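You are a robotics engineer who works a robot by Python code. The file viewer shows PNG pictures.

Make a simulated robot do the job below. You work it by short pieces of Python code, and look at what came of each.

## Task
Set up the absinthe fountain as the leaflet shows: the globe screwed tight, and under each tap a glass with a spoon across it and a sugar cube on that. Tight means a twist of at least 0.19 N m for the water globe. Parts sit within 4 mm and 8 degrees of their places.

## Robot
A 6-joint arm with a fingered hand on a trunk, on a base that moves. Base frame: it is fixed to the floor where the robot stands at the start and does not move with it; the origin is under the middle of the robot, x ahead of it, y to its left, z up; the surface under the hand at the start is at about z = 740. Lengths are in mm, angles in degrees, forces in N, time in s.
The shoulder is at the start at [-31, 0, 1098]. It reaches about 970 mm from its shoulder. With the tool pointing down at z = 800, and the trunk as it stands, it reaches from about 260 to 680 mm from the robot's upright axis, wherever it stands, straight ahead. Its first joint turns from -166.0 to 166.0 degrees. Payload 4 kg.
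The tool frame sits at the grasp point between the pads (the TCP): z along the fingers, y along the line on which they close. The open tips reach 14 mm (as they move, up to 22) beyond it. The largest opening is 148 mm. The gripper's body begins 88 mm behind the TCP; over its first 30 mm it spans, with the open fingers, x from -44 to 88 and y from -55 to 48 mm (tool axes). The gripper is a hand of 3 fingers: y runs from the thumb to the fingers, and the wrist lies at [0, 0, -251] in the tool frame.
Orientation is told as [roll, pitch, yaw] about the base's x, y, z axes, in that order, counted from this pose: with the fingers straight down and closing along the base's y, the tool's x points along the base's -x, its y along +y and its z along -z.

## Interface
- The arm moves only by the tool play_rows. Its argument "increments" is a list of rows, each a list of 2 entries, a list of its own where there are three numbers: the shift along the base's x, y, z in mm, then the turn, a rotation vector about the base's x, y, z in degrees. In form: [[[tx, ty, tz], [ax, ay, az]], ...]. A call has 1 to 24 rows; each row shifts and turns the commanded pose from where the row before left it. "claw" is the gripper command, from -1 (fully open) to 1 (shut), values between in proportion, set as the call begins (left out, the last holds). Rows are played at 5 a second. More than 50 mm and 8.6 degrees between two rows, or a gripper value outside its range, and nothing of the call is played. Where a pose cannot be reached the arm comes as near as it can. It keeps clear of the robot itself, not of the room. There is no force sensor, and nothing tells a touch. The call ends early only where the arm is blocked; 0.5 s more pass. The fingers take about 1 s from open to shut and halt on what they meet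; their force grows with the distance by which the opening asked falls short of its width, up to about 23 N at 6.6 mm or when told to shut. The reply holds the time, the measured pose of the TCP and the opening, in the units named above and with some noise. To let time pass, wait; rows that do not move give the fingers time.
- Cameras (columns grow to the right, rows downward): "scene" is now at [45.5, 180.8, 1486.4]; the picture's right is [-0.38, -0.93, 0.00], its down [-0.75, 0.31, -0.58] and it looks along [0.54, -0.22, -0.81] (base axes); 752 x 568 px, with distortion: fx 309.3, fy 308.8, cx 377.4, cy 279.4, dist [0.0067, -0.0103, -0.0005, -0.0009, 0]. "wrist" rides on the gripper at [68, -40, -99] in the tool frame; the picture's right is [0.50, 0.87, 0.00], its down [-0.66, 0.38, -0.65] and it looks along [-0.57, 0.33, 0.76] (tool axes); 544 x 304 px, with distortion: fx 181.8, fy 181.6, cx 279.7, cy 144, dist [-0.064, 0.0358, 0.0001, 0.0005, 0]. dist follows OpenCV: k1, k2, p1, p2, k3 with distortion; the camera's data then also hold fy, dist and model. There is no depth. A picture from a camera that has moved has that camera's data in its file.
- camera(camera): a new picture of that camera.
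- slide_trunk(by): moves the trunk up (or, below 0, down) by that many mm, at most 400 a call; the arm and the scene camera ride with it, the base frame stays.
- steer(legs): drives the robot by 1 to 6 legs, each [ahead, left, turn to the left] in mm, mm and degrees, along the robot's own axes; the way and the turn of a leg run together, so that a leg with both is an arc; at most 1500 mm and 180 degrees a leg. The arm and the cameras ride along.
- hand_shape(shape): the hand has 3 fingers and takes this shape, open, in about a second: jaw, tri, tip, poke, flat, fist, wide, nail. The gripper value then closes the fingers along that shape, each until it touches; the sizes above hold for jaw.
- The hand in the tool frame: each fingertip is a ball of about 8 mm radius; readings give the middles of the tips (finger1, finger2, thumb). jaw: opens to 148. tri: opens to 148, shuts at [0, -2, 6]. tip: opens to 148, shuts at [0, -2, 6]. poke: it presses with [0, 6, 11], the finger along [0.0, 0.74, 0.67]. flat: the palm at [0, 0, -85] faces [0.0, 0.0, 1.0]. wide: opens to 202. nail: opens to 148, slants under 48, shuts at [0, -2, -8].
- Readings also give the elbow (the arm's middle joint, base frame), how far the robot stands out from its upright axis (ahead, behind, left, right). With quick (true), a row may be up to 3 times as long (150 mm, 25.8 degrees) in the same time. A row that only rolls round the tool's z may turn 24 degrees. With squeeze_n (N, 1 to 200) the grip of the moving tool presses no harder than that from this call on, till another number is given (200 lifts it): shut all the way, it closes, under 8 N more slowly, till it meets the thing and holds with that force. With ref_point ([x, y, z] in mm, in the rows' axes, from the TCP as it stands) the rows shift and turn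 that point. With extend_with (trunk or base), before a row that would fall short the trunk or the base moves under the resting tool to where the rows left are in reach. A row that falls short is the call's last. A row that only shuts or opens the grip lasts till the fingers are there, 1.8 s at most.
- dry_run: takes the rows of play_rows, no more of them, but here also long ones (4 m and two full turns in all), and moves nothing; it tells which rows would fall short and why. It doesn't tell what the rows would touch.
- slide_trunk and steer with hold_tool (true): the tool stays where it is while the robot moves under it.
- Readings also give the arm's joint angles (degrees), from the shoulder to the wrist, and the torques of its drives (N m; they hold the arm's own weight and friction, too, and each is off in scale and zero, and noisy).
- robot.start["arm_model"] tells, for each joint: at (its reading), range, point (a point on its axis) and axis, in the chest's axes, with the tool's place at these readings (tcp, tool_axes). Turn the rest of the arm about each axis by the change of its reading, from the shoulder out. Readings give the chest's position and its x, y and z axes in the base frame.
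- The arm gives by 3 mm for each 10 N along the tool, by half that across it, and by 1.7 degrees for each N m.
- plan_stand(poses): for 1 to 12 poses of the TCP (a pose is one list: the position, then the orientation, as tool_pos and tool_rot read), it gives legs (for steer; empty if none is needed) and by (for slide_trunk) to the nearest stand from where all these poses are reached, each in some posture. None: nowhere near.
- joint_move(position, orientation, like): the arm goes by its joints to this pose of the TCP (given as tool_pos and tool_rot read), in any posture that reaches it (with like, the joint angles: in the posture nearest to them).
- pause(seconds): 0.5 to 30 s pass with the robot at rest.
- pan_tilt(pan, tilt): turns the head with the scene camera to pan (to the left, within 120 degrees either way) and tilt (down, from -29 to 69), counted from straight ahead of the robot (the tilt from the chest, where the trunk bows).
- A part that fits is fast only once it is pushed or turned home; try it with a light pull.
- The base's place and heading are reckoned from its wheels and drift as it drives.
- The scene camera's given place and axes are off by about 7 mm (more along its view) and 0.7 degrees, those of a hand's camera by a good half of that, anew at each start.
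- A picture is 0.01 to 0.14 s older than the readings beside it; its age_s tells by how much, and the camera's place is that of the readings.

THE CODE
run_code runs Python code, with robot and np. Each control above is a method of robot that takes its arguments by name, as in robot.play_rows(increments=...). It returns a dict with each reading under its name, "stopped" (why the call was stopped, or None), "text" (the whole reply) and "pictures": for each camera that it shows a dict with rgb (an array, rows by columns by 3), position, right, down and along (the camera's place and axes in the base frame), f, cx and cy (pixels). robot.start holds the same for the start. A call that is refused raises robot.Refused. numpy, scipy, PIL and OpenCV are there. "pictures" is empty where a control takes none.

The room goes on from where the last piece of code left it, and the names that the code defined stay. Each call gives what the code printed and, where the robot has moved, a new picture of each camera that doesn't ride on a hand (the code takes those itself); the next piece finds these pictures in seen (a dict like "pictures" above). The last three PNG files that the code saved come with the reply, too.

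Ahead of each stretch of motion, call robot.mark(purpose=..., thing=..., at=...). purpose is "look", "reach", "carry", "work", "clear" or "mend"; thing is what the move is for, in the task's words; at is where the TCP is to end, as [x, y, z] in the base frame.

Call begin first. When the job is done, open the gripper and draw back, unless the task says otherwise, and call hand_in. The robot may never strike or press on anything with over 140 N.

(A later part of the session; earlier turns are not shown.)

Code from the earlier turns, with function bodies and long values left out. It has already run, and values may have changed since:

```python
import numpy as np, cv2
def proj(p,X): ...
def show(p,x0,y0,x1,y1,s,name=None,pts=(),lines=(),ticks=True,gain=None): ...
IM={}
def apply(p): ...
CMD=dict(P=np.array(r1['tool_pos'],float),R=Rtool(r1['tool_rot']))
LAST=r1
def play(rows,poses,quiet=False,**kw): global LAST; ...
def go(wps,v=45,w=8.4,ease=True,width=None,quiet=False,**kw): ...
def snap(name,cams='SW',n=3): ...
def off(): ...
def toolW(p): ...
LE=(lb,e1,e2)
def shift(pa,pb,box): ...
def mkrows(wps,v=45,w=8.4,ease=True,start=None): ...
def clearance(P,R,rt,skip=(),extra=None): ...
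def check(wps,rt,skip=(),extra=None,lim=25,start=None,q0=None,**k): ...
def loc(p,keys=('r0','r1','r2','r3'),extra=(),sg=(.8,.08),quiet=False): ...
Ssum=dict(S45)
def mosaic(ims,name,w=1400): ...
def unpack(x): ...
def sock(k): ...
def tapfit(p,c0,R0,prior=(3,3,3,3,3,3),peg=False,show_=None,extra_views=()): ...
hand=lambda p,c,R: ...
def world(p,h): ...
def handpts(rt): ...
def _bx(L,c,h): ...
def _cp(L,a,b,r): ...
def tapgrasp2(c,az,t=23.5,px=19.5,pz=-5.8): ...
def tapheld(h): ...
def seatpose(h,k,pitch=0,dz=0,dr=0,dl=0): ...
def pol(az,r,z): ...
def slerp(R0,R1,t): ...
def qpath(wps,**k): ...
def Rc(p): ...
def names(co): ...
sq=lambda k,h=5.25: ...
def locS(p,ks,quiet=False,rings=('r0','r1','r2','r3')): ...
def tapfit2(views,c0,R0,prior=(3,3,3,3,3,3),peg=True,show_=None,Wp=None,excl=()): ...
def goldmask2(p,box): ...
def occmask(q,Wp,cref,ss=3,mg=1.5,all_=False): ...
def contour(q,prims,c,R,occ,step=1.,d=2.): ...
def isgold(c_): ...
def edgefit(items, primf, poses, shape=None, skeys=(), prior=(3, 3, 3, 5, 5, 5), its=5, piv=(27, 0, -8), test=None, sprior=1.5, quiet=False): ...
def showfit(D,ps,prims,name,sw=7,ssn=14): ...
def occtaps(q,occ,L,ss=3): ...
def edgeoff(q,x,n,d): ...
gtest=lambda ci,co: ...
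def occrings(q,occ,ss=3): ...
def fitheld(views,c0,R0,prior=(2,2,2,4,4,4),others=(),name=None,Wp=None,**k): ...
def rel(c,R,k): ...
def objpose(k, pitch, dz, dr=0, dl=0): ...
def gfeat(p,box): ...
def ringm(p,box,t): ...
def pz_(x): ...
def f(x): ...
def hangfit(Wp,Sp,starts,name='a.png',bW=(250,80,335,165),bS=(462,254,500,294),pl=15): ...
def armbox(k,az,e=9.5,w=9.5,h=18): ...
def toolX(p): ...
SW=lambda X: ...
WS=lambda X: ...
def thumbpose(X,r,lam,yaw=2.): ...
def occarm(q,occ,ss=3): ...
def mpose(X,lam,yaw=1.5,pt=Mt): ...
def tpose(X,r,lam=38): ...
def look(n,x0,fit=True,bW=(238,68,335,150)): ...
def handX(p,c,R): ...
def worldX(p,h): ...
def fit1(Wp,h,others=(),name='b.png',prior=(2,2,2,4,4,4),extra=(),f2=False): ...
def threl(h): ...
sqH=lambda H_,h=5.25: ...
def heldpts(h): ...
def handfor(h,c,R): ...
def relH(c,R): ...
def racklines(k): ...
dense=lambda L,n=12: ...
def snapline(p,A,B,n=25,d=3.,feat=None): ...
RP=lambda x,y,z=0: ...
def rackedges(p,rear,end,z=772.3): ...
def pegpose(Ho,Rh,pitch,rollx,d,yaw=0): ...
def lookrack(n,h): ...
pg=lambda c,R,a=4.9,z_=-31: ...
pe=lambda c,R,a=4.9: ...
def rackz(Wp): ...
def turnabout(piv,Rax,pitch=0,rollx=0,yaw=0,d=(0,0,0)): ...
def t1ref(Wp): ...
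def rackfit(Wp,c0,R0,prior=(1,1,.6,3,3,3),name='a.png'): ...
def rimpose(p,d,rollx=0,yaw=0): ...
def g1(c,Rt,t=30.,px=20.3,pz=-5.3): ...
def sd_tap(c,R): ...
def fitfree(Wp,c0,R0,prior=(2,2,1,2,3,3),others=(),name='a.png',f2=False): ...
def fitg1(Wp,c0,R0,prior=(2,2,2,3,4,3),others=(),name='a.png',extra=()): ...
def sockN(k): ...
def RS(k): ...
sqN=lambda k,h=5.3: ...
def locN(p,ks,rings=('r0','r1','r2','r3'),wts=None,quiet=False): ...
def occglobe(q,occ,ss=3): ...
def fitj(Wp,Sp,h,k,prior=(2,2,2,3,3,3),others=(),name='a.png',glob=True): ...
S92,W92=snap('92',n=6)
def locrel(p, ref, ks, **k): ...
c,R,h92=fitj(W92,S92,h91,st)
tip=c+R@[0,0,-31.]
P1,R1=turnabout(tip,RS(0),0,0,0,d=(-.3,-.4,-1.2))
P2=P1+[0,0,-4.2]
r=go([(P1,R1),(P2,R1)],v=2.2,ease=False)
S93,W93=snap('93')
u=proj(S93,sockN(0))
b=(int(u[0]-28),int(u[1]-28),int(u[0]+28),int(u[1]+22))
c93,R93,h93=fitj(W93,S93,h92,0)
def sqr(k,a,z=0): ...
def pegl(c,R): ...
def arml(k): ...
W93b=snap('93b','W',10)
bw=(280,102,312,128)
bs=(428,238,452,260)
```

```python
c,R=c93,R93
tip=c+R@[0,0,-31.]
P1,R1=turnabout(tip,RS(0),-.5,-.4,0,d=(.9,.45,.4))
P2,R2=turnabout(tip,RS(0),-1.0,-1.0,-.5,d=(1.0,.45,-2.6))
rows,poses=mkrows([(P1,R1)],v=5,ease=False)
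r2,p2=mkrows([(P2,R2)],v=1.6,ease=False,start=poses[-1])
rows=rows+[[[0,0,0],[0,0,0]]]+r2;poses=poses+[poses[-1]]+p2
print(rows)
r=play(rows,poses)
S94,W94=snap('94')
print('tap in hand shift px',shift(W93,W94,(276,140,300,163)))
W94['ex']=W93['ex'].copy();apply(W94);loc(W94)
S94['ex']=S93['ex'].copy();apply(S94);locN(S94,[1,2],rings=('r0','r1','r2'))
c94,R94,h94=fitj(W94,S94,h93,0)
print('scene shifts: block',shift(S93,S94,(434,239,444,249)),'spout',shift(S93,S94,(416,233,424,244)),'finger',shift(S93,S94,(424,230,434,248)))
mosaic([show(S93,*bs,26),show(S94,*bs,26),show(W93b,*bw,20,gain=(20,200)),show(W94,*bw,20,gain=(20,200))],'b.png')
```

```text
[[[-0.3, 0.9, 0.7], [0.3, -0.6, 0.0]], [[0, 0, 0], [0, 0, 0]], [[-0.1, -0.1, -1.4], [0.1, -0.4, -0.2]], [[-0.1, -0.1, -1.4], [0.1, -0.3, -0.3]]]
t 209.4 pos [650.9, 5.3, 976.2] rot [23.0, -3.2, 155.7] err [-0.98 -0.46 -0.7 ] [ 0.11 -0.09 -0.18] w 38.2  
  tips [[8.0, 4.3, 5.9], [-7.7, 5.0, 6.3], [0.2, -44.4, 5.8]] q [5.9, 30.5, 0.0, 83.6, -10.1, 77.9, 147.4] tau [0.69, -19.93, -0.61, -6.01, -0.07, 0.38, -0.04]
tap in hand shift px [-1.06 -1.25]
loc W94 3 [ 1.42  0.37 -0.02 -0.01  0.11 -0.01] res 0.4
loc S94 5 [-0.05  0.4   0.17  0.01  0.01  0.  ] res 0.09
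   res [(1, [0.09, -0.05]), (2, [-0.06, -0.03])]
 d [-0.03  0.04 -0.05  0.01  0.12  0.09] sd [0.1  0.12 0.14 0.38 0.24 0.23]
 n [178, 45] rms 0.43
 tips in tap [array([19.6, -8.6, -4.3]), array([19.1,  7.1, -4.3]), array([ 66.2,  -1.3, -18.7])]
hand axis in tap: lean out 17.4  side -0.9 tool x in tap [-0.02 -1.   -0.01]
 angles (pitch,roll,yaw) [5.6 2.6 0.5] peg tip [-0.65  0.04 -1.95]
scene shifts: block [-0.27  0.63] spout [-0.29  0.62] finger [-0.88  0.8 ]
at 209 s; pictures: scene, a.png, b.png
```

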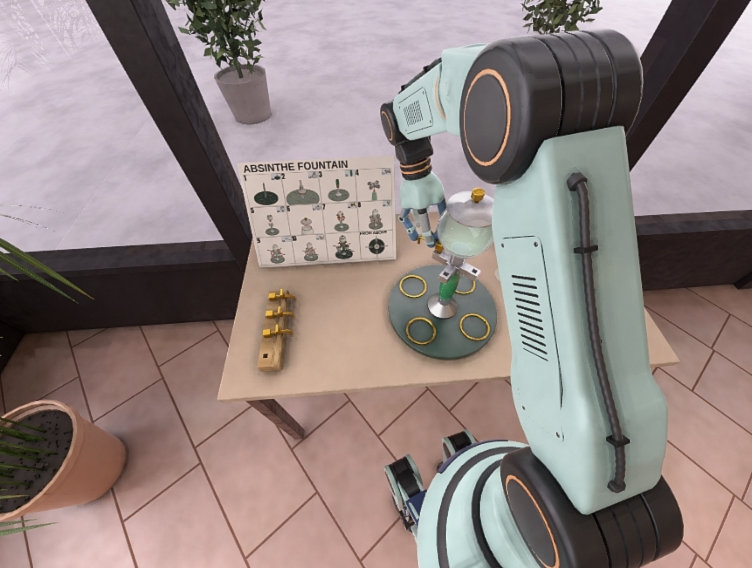

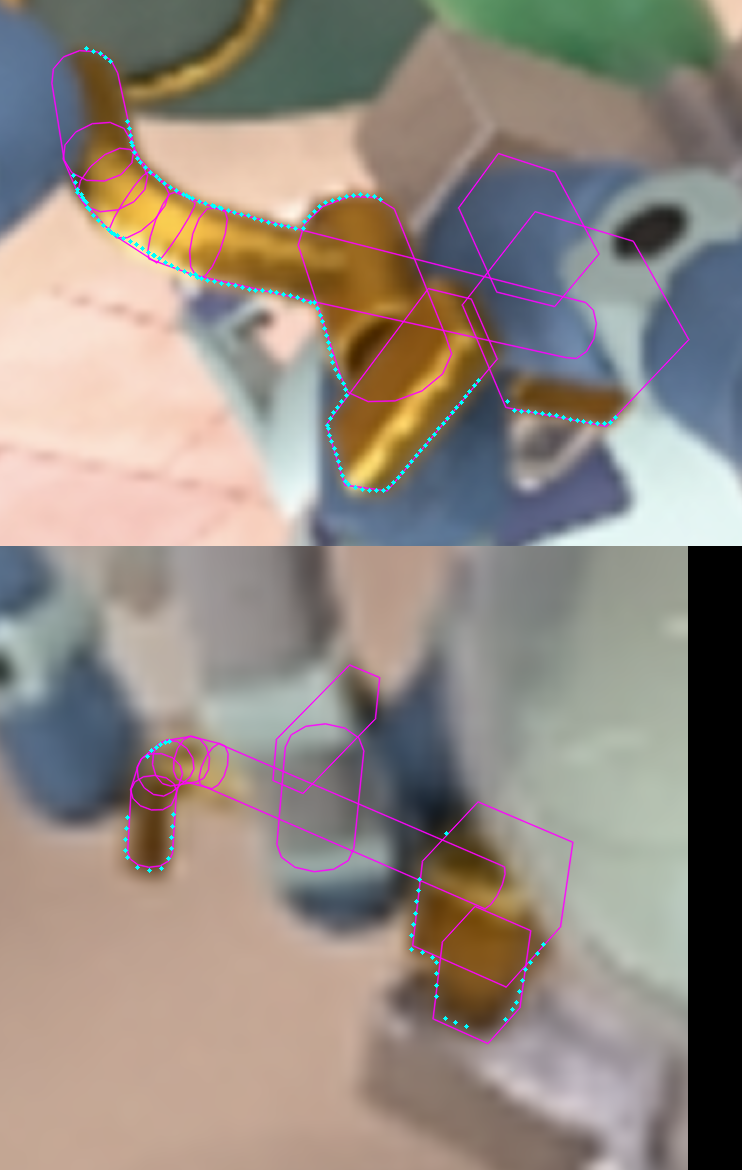

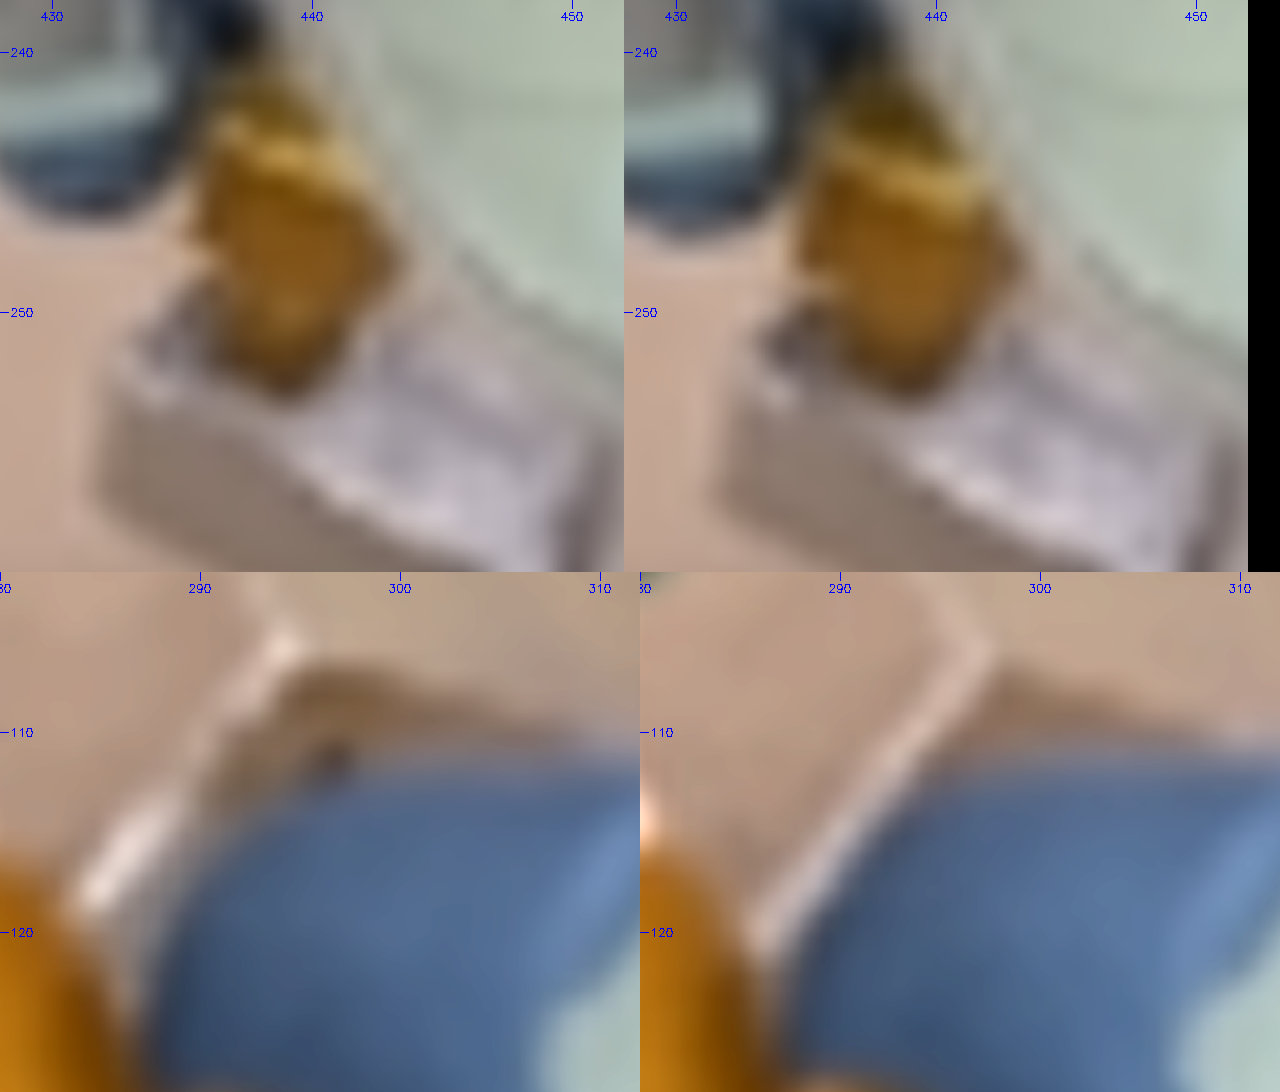

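```python
W94b=snap('94b','W',10);W94b['nom']=W94['nom'];W94b['ex']=W94['ex'].copy();apply(W94b)
def armbox(k):
    B=np.array([[x,y,z] for x in(-25,10.7) for y in(-10.5,10.5) for z in(0,-18.5)]);X=sockN(k)+B@RS(k).T
    return [X[[i,j]] for i in range(8) for j in range(i) if (B[i]!=B[j]).sum()==1]
bb=(266,80,326,130)
mosaic([show(p,*bb,7.6,lines=armbox(0)) for p in (W92,W93b,W94b)]+[show(p,*bb,7.6) for p in (W92,W93b,W94b)],'a.png')
J=np.stack([proj(S94,c94+RS(0)[:,i])-proj(S94,c94) for i in range(3)],1);print(J)
for p in (W92,W93b,W94b): print(p['name'],p['ex'],((toolW(p)[0]-sockN(0))@RS(0)),((toolX(p)[0]-sockN(0))@RS(0)),p['sd'])
for box in [(400,180,440,215),(402,215,416,238),(424,228,434,247),(415,232,424,244),(435,241,444,248)]:
    print(box,shift(S92,S93,box),shift(S93,S94,box))
```

```text
[[-0.39 -0.24  0.07]
 [-0.2   0.26 -0.31]]
W92 [ 0.9  -0.12  0.28 -0.08  0.08 -0.03] [29.07 -2.11 32.42] [28.04 -2.47 32.65] [0. 0. 0.]
W93b [ 0.65  0.08 -0.19  0.    0.05 -0.  ] [27.53 -1.94 26.77] [27.05 -2.4  27.17] [0. 0. 0.]
W94b [ 1.42  0.37 -0.02 -0.01  0.11 -0.01] [29.23 -1.12 25.62] [27.88 -1.73 26.45] [0. 0. 0.]
(400, 180, 440, 215) [0.28 2.04] [-0.26  1.35]
(402, 215, 416, 238) [0.31 1.76] [-0.5   0.21]
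(424, 228, 434, 247) [0.26 1.9 ] [-0.84  0.84]
(415, 232, 424, 244) [0.25 1.77] [-0.32  0.56]
(435, 241, 444, 248) [0.34 1.49] [-0.09  0.78]
at 209 s; pictures: a.png
```

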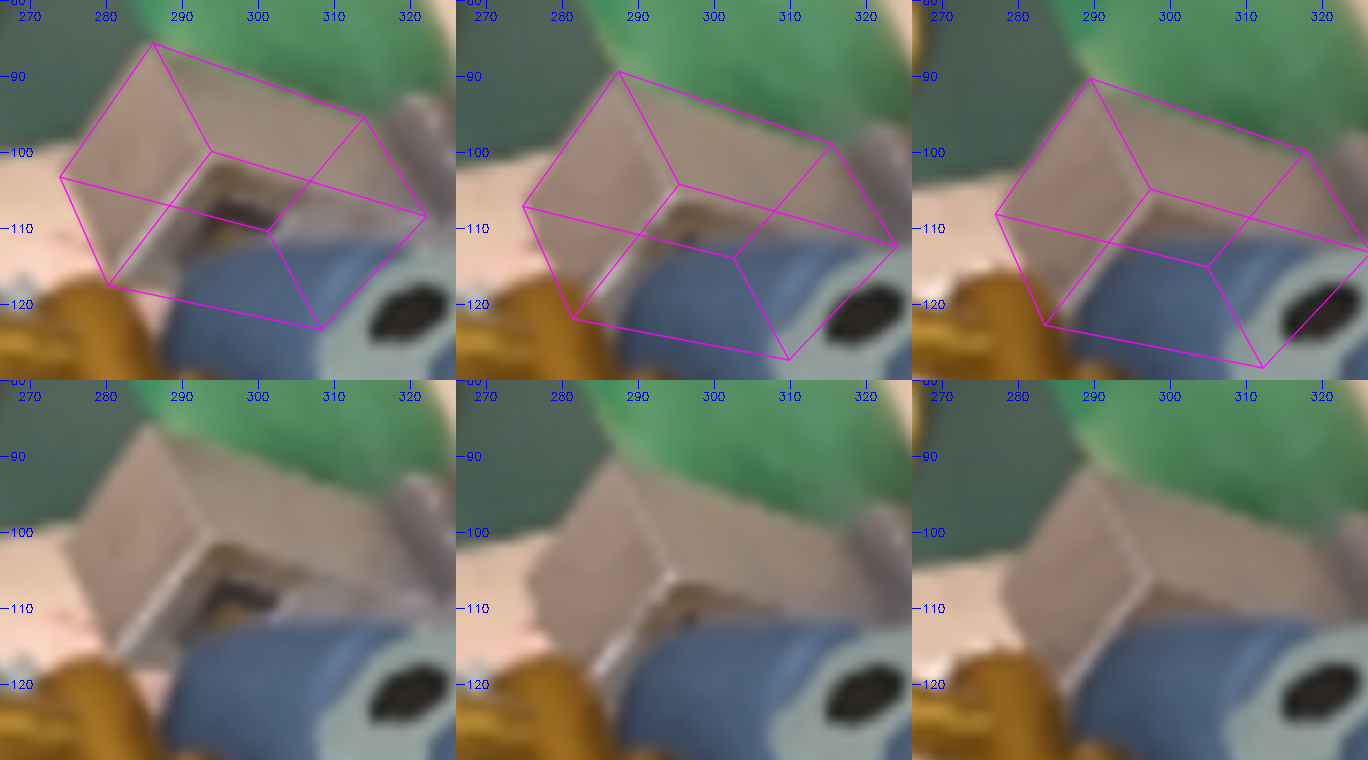

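```python
c,R=c94,R94
tip=c+R@[0,0,-31.]+[0,0,-1.2]
rt=np.hypot(W94['tips'][:,0],W94['tips'][:,1])
Pa,Ra=turnabout(tip,RS(0),-1.0,-1.2,-.3,d=(-.9,-.2,-5))
Pb,Rb=turnabout(tip,RS(0),-1.8,-2.2,-.3,d=(-1.3,-.2,-12))
check([(Pa,Ra),(Pb,Rb)],rt,lim=30)
print(clearance(CMD['P'],CMD['R'],rt)['globe'],clearance(Pa,Ra,rt)['globe'],clearance(Pb,Rb,rt)['globe'])
```

```text
rows 1 ikerr 0.0 armclear 101 qmin [  6.  29.  85. -11.  73. 148.] qmax [  6.  30.  87. -11.  75. 149.] maxstep 2.4
   {'globe': (3.4, 'palm', [650.0, 4.0, 966.0]), 'cross': (5.0, 'f2tip', [650.0, 4.0, 966.0]), 'lid': (22.0, 'palm', [651.0, 5.0, 972.0])}
(np.float64(11.072479723997285), np.str_('palm')) (np.float64(6.903910951030543), np.str_('palm')) (np.float64(3.3326389529524576), np.str_('palm'))
at 209 s; pictures: none, as the robot has not moved
```

```python
Pa,Ra=turnabout(tip,RS(0),-.8,-1.2,-.3,d=(-1.0,-.2,-4.5))
Pm,Rm=turnabout(tip,RS(0),-.5,-.5,-.1,d=(-.7,-.1,-1.2))
r=go([(Pm,Rm),(Pa,Ra)],v=1.7,ease=False)
S95,W95=snap('95')
print('tap in hand shift px',shift(W94,W95,(276,140,300,163)))
W95['ex']=W94['ex'].copy();apply(W95);loc(W95)
S95['ex']=S94['ex'].copy();apply(S95);locN(S95,[1,2],rings=('r0','r1','r2'))
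c95,R95,h95=fitj(W95,S95,h94,0)
for box in [(400,180,440,215),(402,215,416,238),(424,228,434,247),(415,232,424,244),(435,241,444,248)]:
    print(box,shift(S94,S95,box))
mosaic([show(S94,*bs,26),show(S95,*bs,26)],'b.png')
```

```text
t 210.4 pos [651.0, 5.3, 973.8] rot [22.6, -2.0, 155.8] err [-0.08  0.74  1.  ] [-0.22  0.05  0.2 ] w 38.2  
  tips [[8.0, 4.3, 5.9], [-7.7, 5.0, 6.3], [0.2, -44.4, 5.8]] q [5.6, 30.2, 0.0, 84.8, -10.8, 76.3, 148.4] tau [1.23, -18.81, -0.49, -6.48, -0.35, 0.56, -0.12]
tap in hand shift px [-0.15 -0.17]
loc W95 3 [ 1.1   0.53  0.25 -0.03  0.05  0.  ] res 0.25
loc S95 5 [-0.12  0.16  0.07  0.    0.    0.01] res 0.08
   res [(1, [0.08, 0.02]), (2, [-0.06, -0.06])]
 d [-0.    0.02 -0.02  0.1  -0.01 -0.04] sd [0.1  0.12 0.13 0.37 0.25 0.23]
 n [178, 41] rms 0.48
 tips in tap [array([19.7, -8.8, -3.6]), array([19.1,  6.9, -3.8]), array([ 66.1,  -1.5, -18.6])]
hand axis in tap: lean out 18.1  side -0.1 tool x in tap [-0.01 -1.    0.  ]
 angles (pitch,roll,yaw) [4.7 2.2 0.2] peg tip [-1.09 -0.12 -6.98]
(400, 180, 440, 215) [0.06 2.45]
(402, 215, 416, 238) [0.42 1.2 ]
(424, 228, 434, 247) [0.3  1.54]
(415, 232, 424, 244) [0.24 1.01]
(435, 241, 444, 248) [0.66 1.29]
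at 210 s; pictures: scene, a.png, b.png
```

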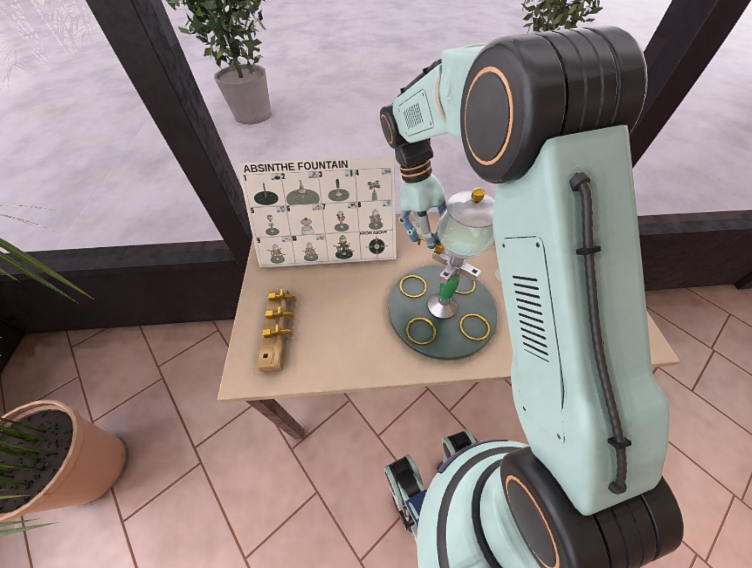

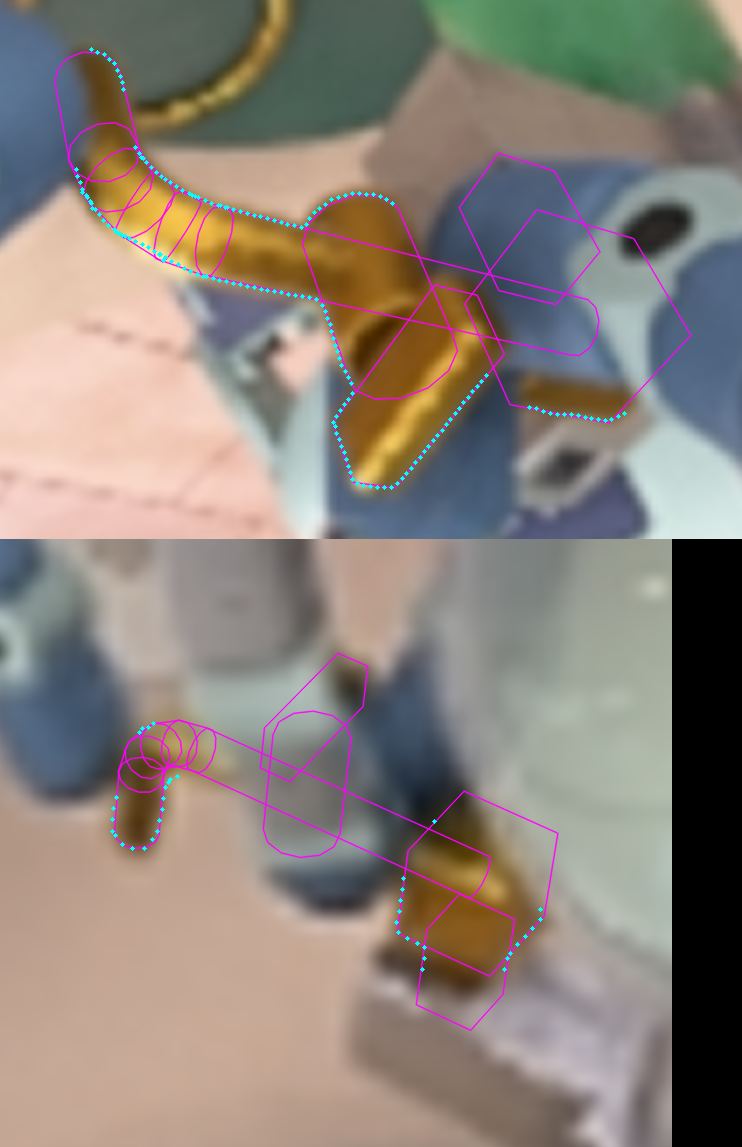

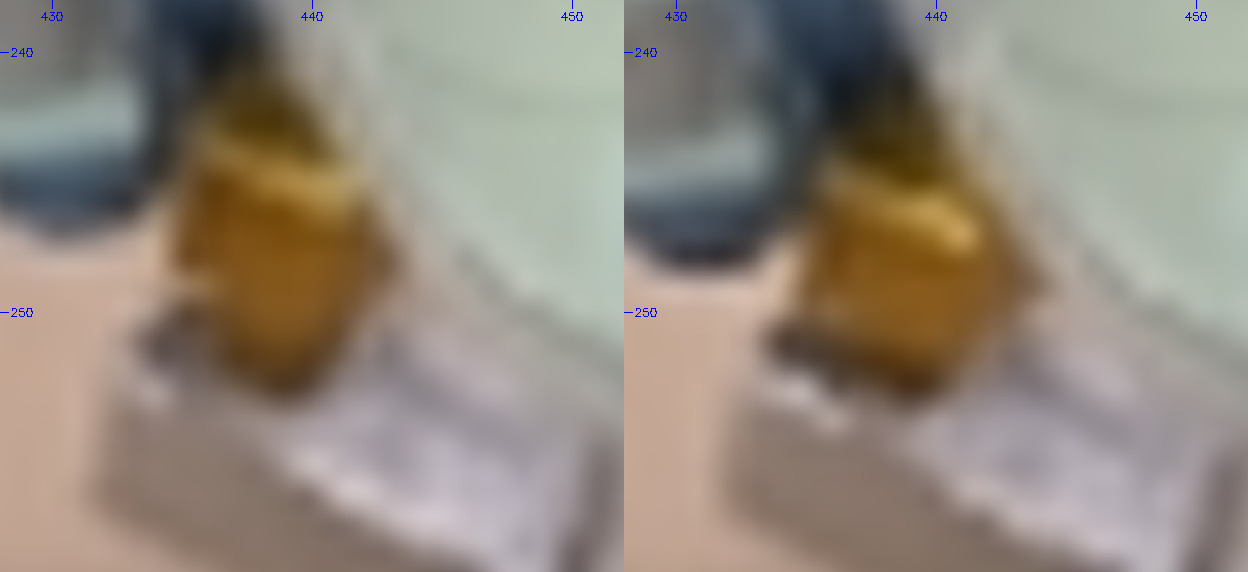

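```python
c,R=c95,R95
tip=c+R@[0,0,-31.]
Pa,Ra=turnabout(tip,RS(0),-.8,-1.2,0,d=(-.3,0,-6))
Pb,Rb=turnabout(tip,RS(0),-1.0,-1.5,0,d=(-.4,0,-9.5))
print(clearance(Pb,Rb,rt)['globe'])
r=go([(Pa,Ra),(Pb,Rb)],v=2.0,ease=False)
S96,W96=snap('96')
print('tap in hand shift px',shift(W95,W96,(276,140,300,163)))
W96['ex']=W95['ex'].copy();apply(W96);loc(W96)
S96['ex']=S95['ex'].copy();apply(S96);locN(S96,[1,2],rings=('r0','r1','r2'))
c96,R96,h96=fitj(W96,S96,h95,0)
for box in [(400,180,440,215),(402,215,416,238),(424,228,434,247),(415,232,424,244),(435,243,444,250)]:
    print(box,shift(S95,S96,box))
mosaic([show(S95,*bs,26),show(S96,*bs,26)],'b.png')
```

```text
(np.float64(2.872733366167208), np.str_('palm'))
t 211.7 pos [650.0, 4.6, 966.3] rot [21.4, -0.7, 155.6] err [0.02 0.54 2.5 ] [ 0.03  0.18 -0.03] w 38.1  
  tips [[6.9, 5.0, 5.0], [-6.8, 4.8, 4.9], [0.0, -43.0, 5.3]] q [5.4, 29.5, 0.0, 87.0, -11.4, 73.2, 149.6] tau [1.19, -15.63, -0.67, -4.39, -0.08, 0.26, -0.07]
tap in hand shift px [-0.88  0.43]
loc W96 3 [ 1.47 -0.03 -0.08  0.    0.05  0.01] res 0.17
loc S96 5 [0.25 0.62 0.4  0.02 0.   0.04] res 0.18
   res [(1, [-0.02, -0.01]), (2, [-0.0, -0.18])]
 d [ 0.01 -0.02  0.02 -0.03  0.02  0.02] sd [0.1  0.11 0.12 0.36 0.24 0.24]
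 n [173, 41] rms 0.47
 tips in tap [array([19.2, -8.1, -3.1]), array([19.4,  5.6, -2.7]), array([ 65. ,  -0.7, -17.3])]
hand axis in tap: lean out 17.2  side -1.4 tool x in tap [ 0.   -1.   -0.03]
 angles (pitch,roll,yaw) [ 4.3 -0.8 -0.5] peg tip [ -1.11  -0.02 -13.71]
(400, 180, 440, 215) [-0.33  4.35]
(402, 215, 416, 238) [-0.34  2.21]
(424, 228, 434, 247) [-0.91  3.22]
(415, 232, 424, 244) [-0.51  1.93]
(435, 243, 444, 250) [-0.57  0.34]
at 212 s; pictures: scene, a.png, b.png
```

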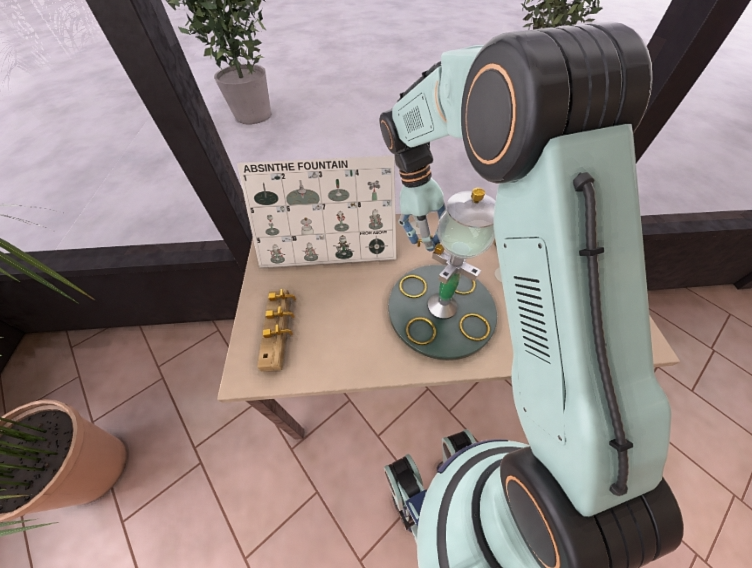

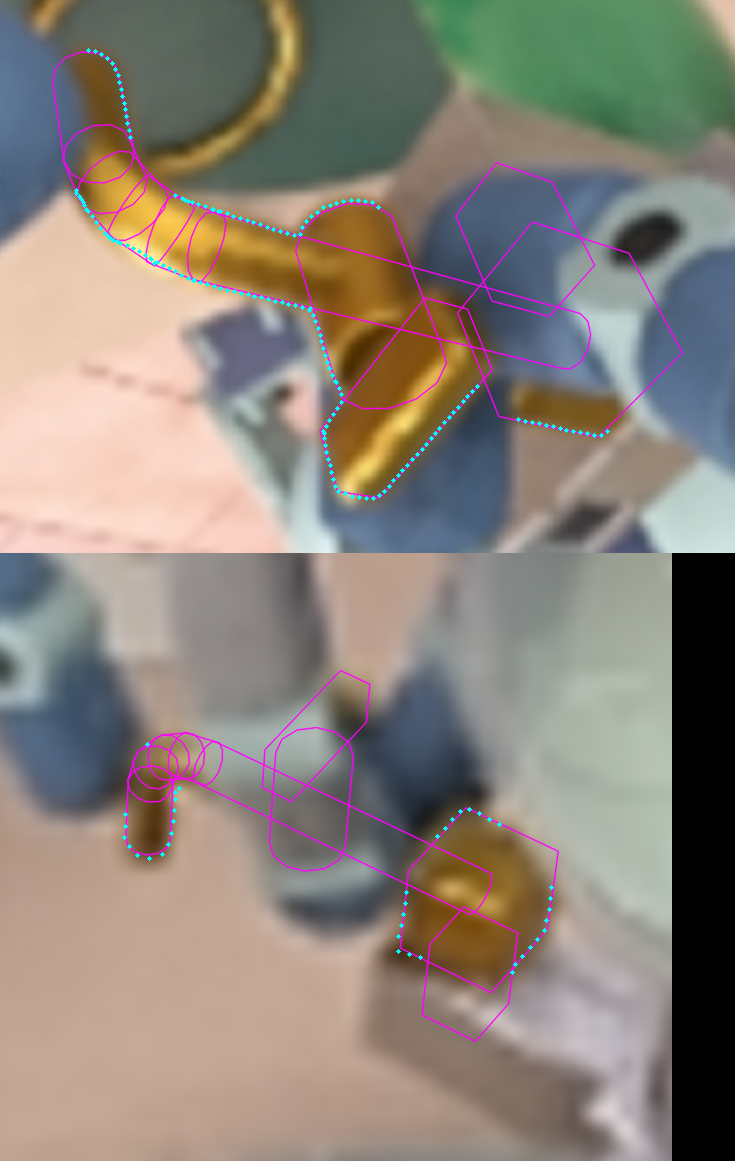

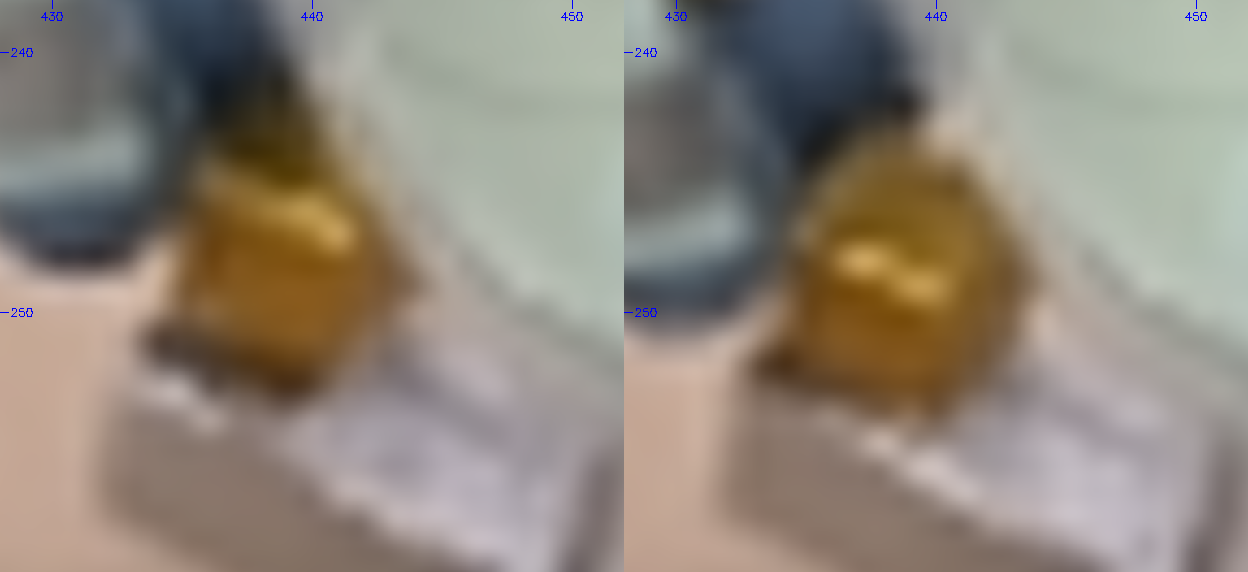

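```python
print(LE,Ssum.keys())
show(S96,240,150,400,272,8,'a.png',ticks=False)
mosaic([IM['W2']['rgb'],IM['W3']['rgb'],W96['rgb'],IM['W88']['rgb']],'b.png',1100)
```

```text
(array([766.58, 102.03, 743.77]), array([ 0.33, -0.94, -0.01]), array([0.46, 0.15, 0.88])) dict_keys(['position', 'right', 'down', 'along', 'f', 'cx', 'cy', 'fy', 'dist', 'model', 'age_s', 'rgb', 'sd', 'cam', 'stand', 'name', 'nom', 'tool', 'tips', 'ex'])
at 212 s; pictures: a.png, b.png
```

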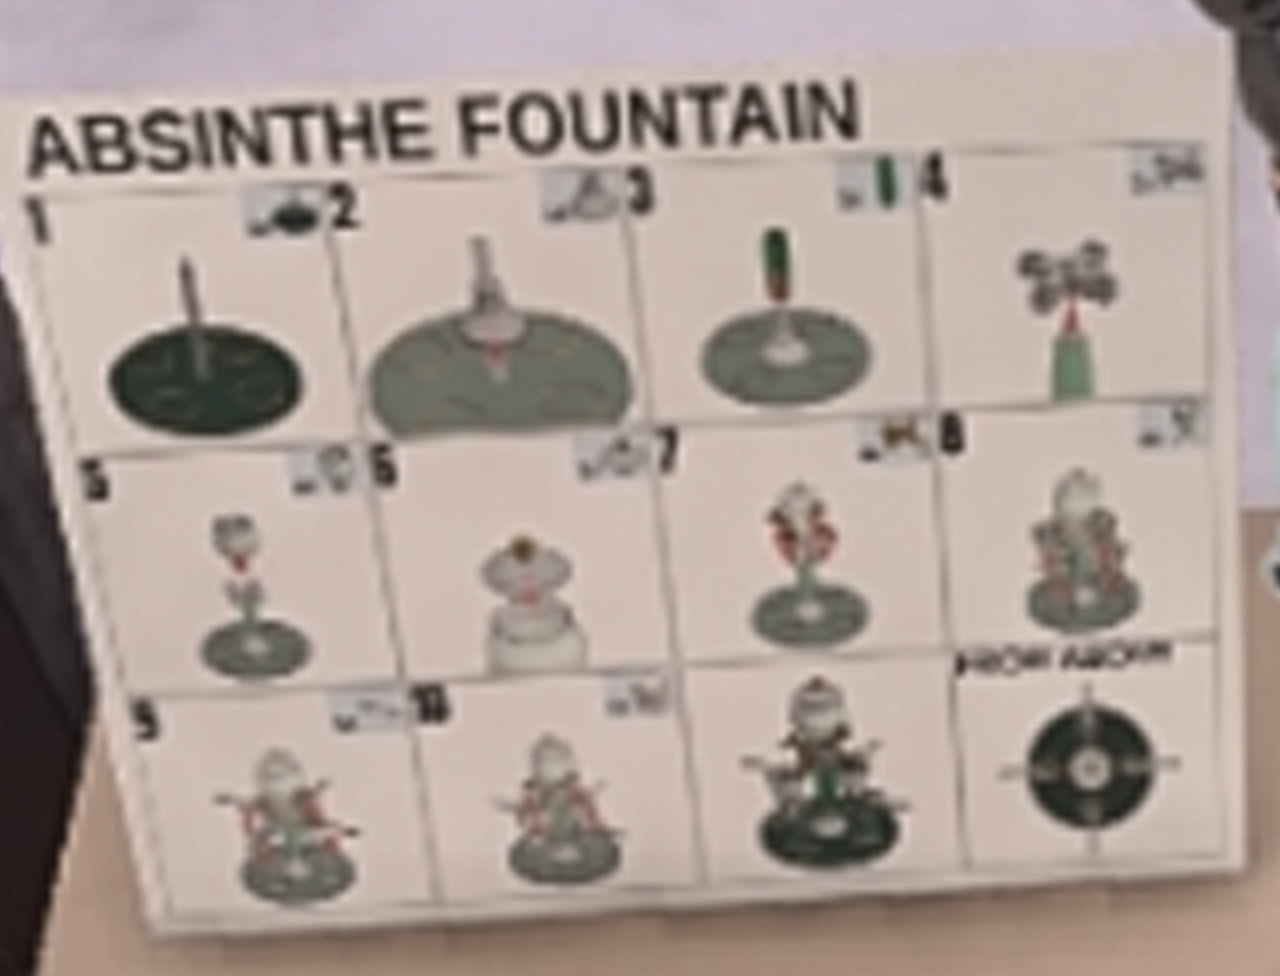

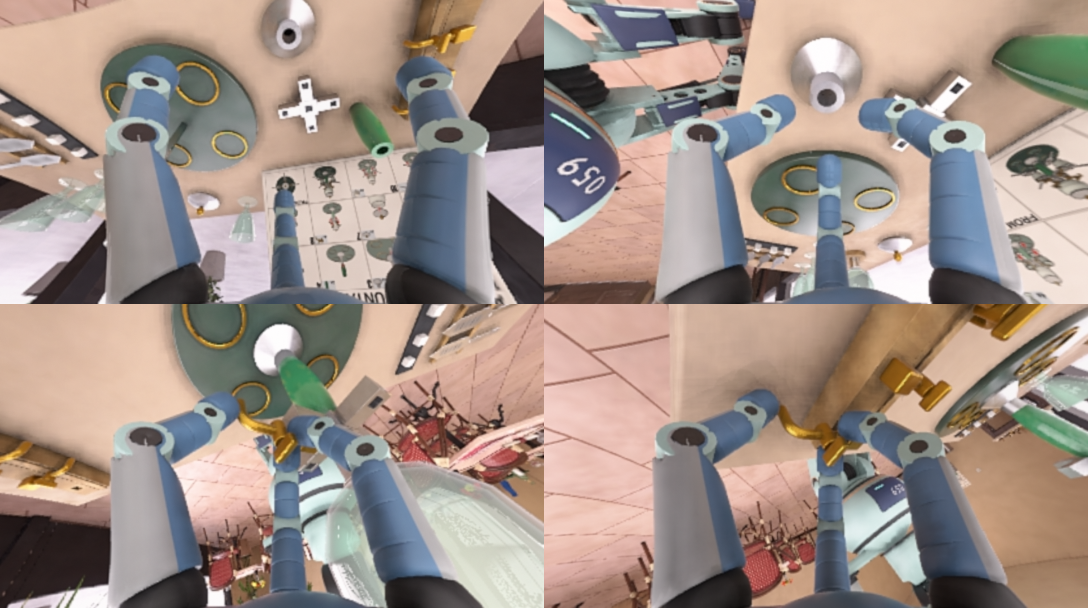

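```python
robot.mark(purpose='work',thing='tap 1',at=np.round(CMD['P']).tolist())
P0h,R0h=CMD['P'].copy(),CMD['R'].copy()
ex_=RS(0)[:,0]
r=go([(P0h-ex_*.8+[0,0,-2.0],R0h)],v=2,ease=False)
S97,W97=snap('97')
W97['ex']=W96['ex'].copy();apply(W97);loc(W97,quiet=True);S97['ex']=S96['ex'].copy();apply(S97);locN(S97,[1,2],rings=('r0','r1','r2'),quiet=True)
c97,R97,h97=fitj(W97,S97,h96,0,name='c.png')
r=go([(P0h-ex_*.8+[0,0,5.5],R0h)],v=2.5,ease=False)
S98,W98=snap('98')
W98['ex']=W96['ex'].copy();apply(W98);loc(W98,quiet=True);S98['ex']=S96['ex'].copy();apply(S98);locN(S98,[1,2],rings=('r0','r1','r2'),quiet=True)
c98,R98,h98=fitj(W98,S98,h97,0)
bs=(412,230,452,262)
mosaic([show(S96,*bs,16),show(S97,*bs,16),show(S98,*bs,16)],'b.png')
```

```text
t 212.5 pos [650.1, 5.2, 966.1] rot [21.4, -0.6, 155.6] err [0.42 1.84 4.3 ] [-0.01  0.08 -0.03] w 38.5  
  tips [[6.9, 5.0, 5.0], [-6.8, 4.8, 4.9], [0.0, -43.0, 5.3]] q [5.3, 29.3, 0.0, 87.4, -11.5, 72.8, 149.9] tau [0.83, -14.14, -0.42, -2.05, 0.01, 0.38, -0.06]
 d [ 0.03 -0.07  0.07 -0.02  0.08  0.09] sd [0.1  0.12 0.13 0.38 0.23 0.23]
 n [174, 35] rms 0.46
 tips in tap [array([19. , -7.8, -4. ]), array([19.2,  5.9, -3.7]), array([ 65. ,  -0.8, -17.6])]
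hand axis in tap: lean out 16.3  side -1.1 tool x in tap [-0.   -1.   -0.02]
 angles (pitch,roll,yaw) [ 5.1 -0.7 -0.3] peg tip [ -1.42   0.04 -13.2 ]
t 213.7 pos [649.0, 4.5, 969.4] rot [21.3, -0.6, 155.6] err [-0.68  1.14  0.1 ] [ 0.08  0.04 -0.03] w 38.5  
  tips [[6.9, 5.0, 5.0], [-8.5, 4.9, 6.1], [0.0, -43.7, 4.8]] q [5.4, 29.0, 0.0, 87.4, -11.4, 73.0, 149.7] tau [1.48, -19.13, -0.69, -5.25, -0.46, 0.93, -0.05]
 d [-0.01  0.02 -0.03  0.01 -0.05 -0.06] sd [0.09 0.11 0.12 0.37 0.24 0.23]
 n [168, 44] rms 0.48
 tips in tap [array([19. , -7.8, -3. ]), array([18.8,  7.6, -3.8]), array([ 65.4,  -0.8, -17.7])]
hand axis in tap: lean out 18.0  side -1.2 tool x in tap [-0.   -1.   -0.02]
 angles (pitch,roll,yaw) [ 3.3 -0.8 -0.2] peg tip [ -1.16   0.36 -12.72]
at 214 s; pictures: scene, c.png, a.png, b.png
```

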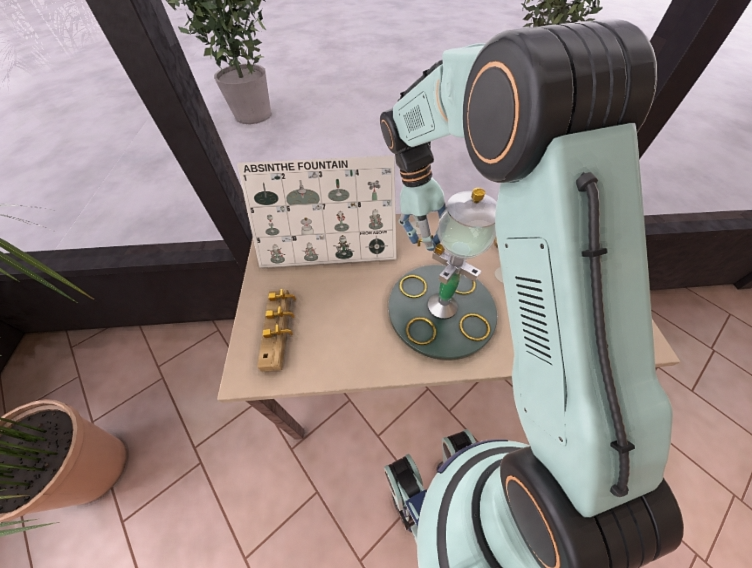

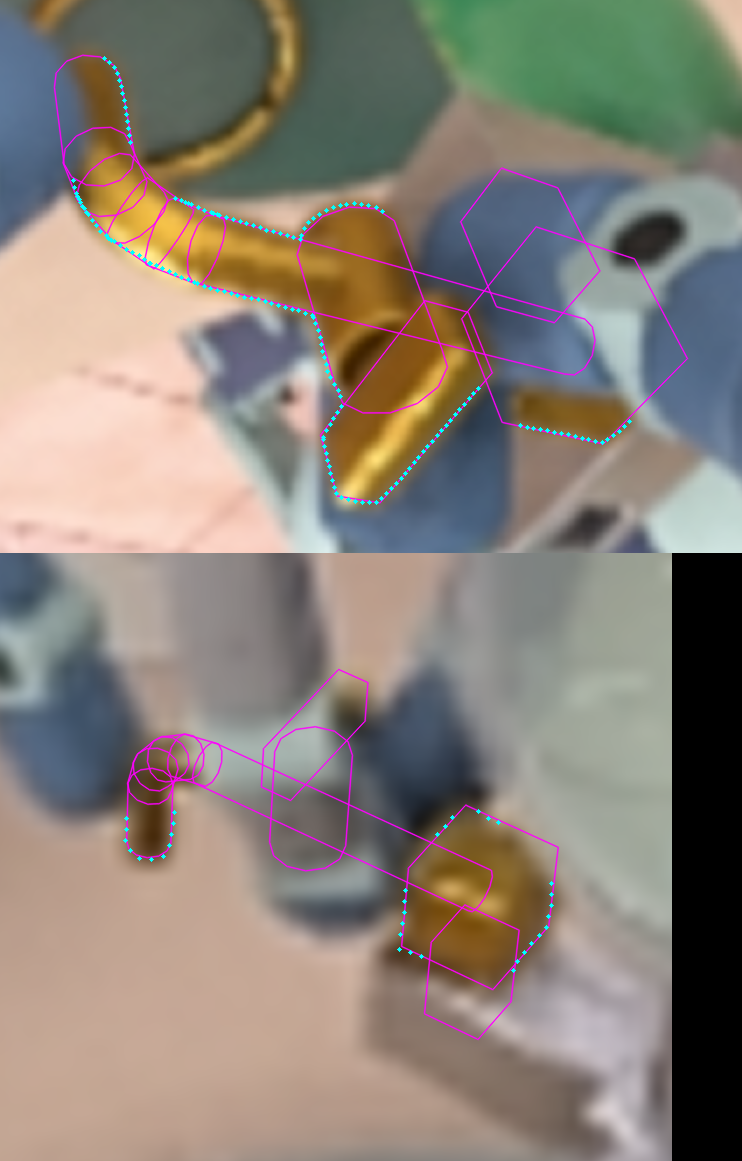

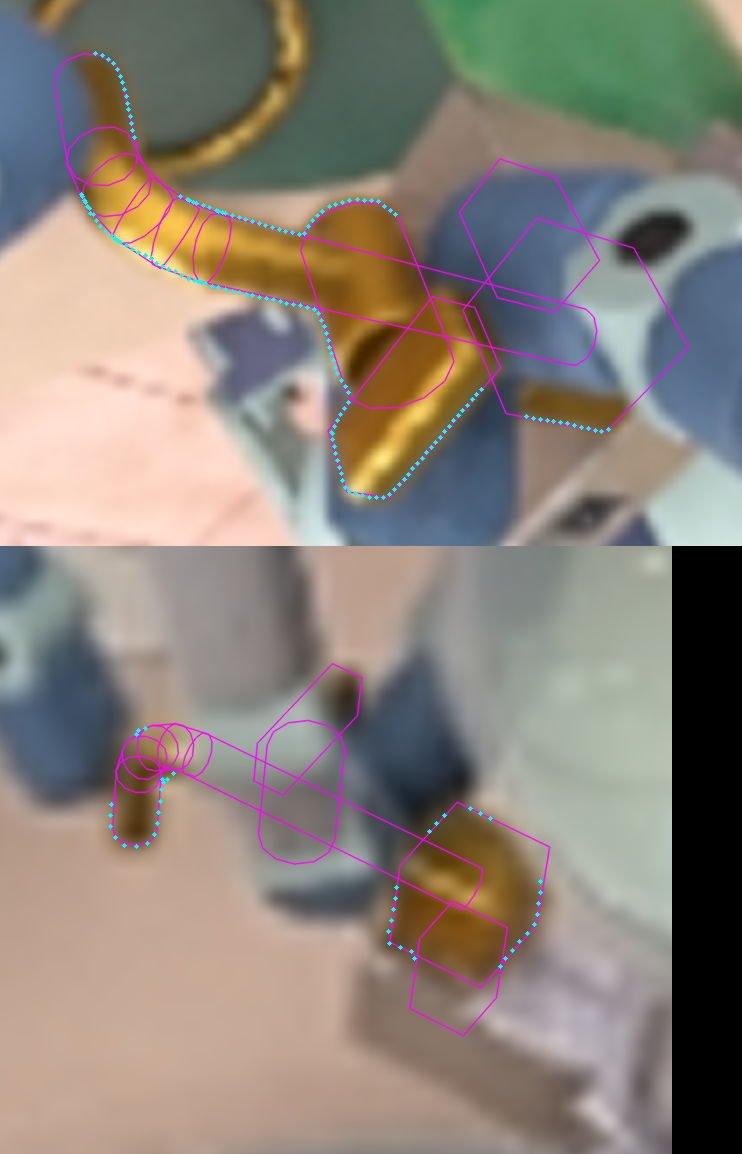

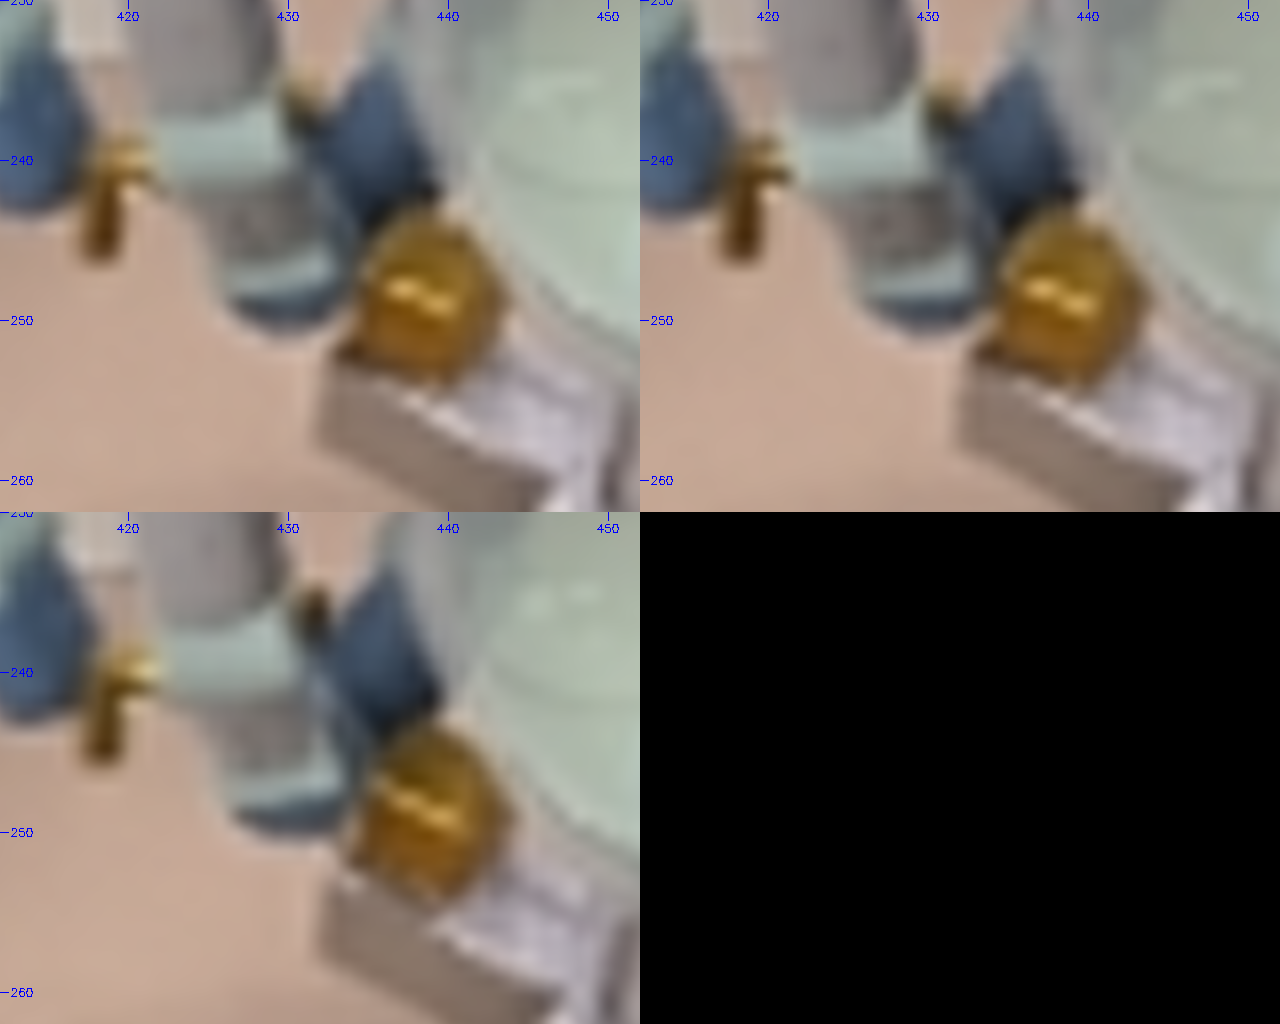

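```python
r=go([(CMD['P']+[0,0,3.],CMD['R'])],v=1.5,ease=False)
S99,W99=snap('99')
W99['ex']=W96['ex'].copy();apply(W99);loc(W99,quiet=True);S99['ex']=S98['ex'].copy();apply(S99);locN(S99,[1,2],rings=('r0','r1','r2'),quiet=True)
c99,R99,h99=fitj(W99,S99,h98,0)
for box in [(400,185,440,220),(402,220,416,243),(424,232,434,251),(415,238,423,248),(435,243,444,252),(432,254,452,265)]:
    print(box,shift(S97,S98,box),shift(S98,S99,box))
mosaic([show(S98,*bs,16),show(S99,*bs,16)],'b.png')
```

```text
t 214.5 pos [649.1, 4.6, 971.2] rot [21.3, -0.6, 155.6] err [-0.58  1.24 -1.1 ] [ 0.08  0.04 -0.03] w 37.8  
  tips [[7.2, 5.0, 6.6], [-8.4, 5.1, 6.4], [0.5, -43.2, 5.5]] q [5.4, 28.6, 0.0, 87.4, -11.3, 73.3, 149.6] tau [1.38, -19.41, -0.57, -5.17, -0.53, 1.02, -0.02]
 d [-0.08  0.15 -0.17 -0.01 -0.22 -0.21] sd [0.11 0.14 0.14 0.38 0.29 0.28]
 n [165, 36] rms 0.54
 tips in tap [array([19.4, -8.9, -3.3]), array([19.3,  6.6, -2.7]), array([ 65.3,  -1.6, -17.8])]
hand axis in tap: lean out 19.1  side -1.4 tool x in tap [ 0.   -1.   -0.03]
 angles (pitch,roll,yaw) [ 2.3 -1.1 -0.7] peg tip [ -1.22   0.47 -10.66]
(400, 185, 440, 220) [ 0.51 -0.57] [ 0.38 -1.45]
(402, 220, 416, 243) [ 0.2  -0.55] [ 0.37 -1.15]
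(424, 232, 434, 251) [ 0.58 -0.57] [ 0.42 -1.03]
(415, 238, 423, 248) [ 0.05 -0.3 ] [ 0.35 -1.14]
(435, 243, 444, 252) [0.35 0.48] [ 0.34 -0.29]
(432, 254, 452, 265) [0.17 0.14] [ 0.17 -0.18]
at 215 s; pictures: scene, a.png, b.png
```

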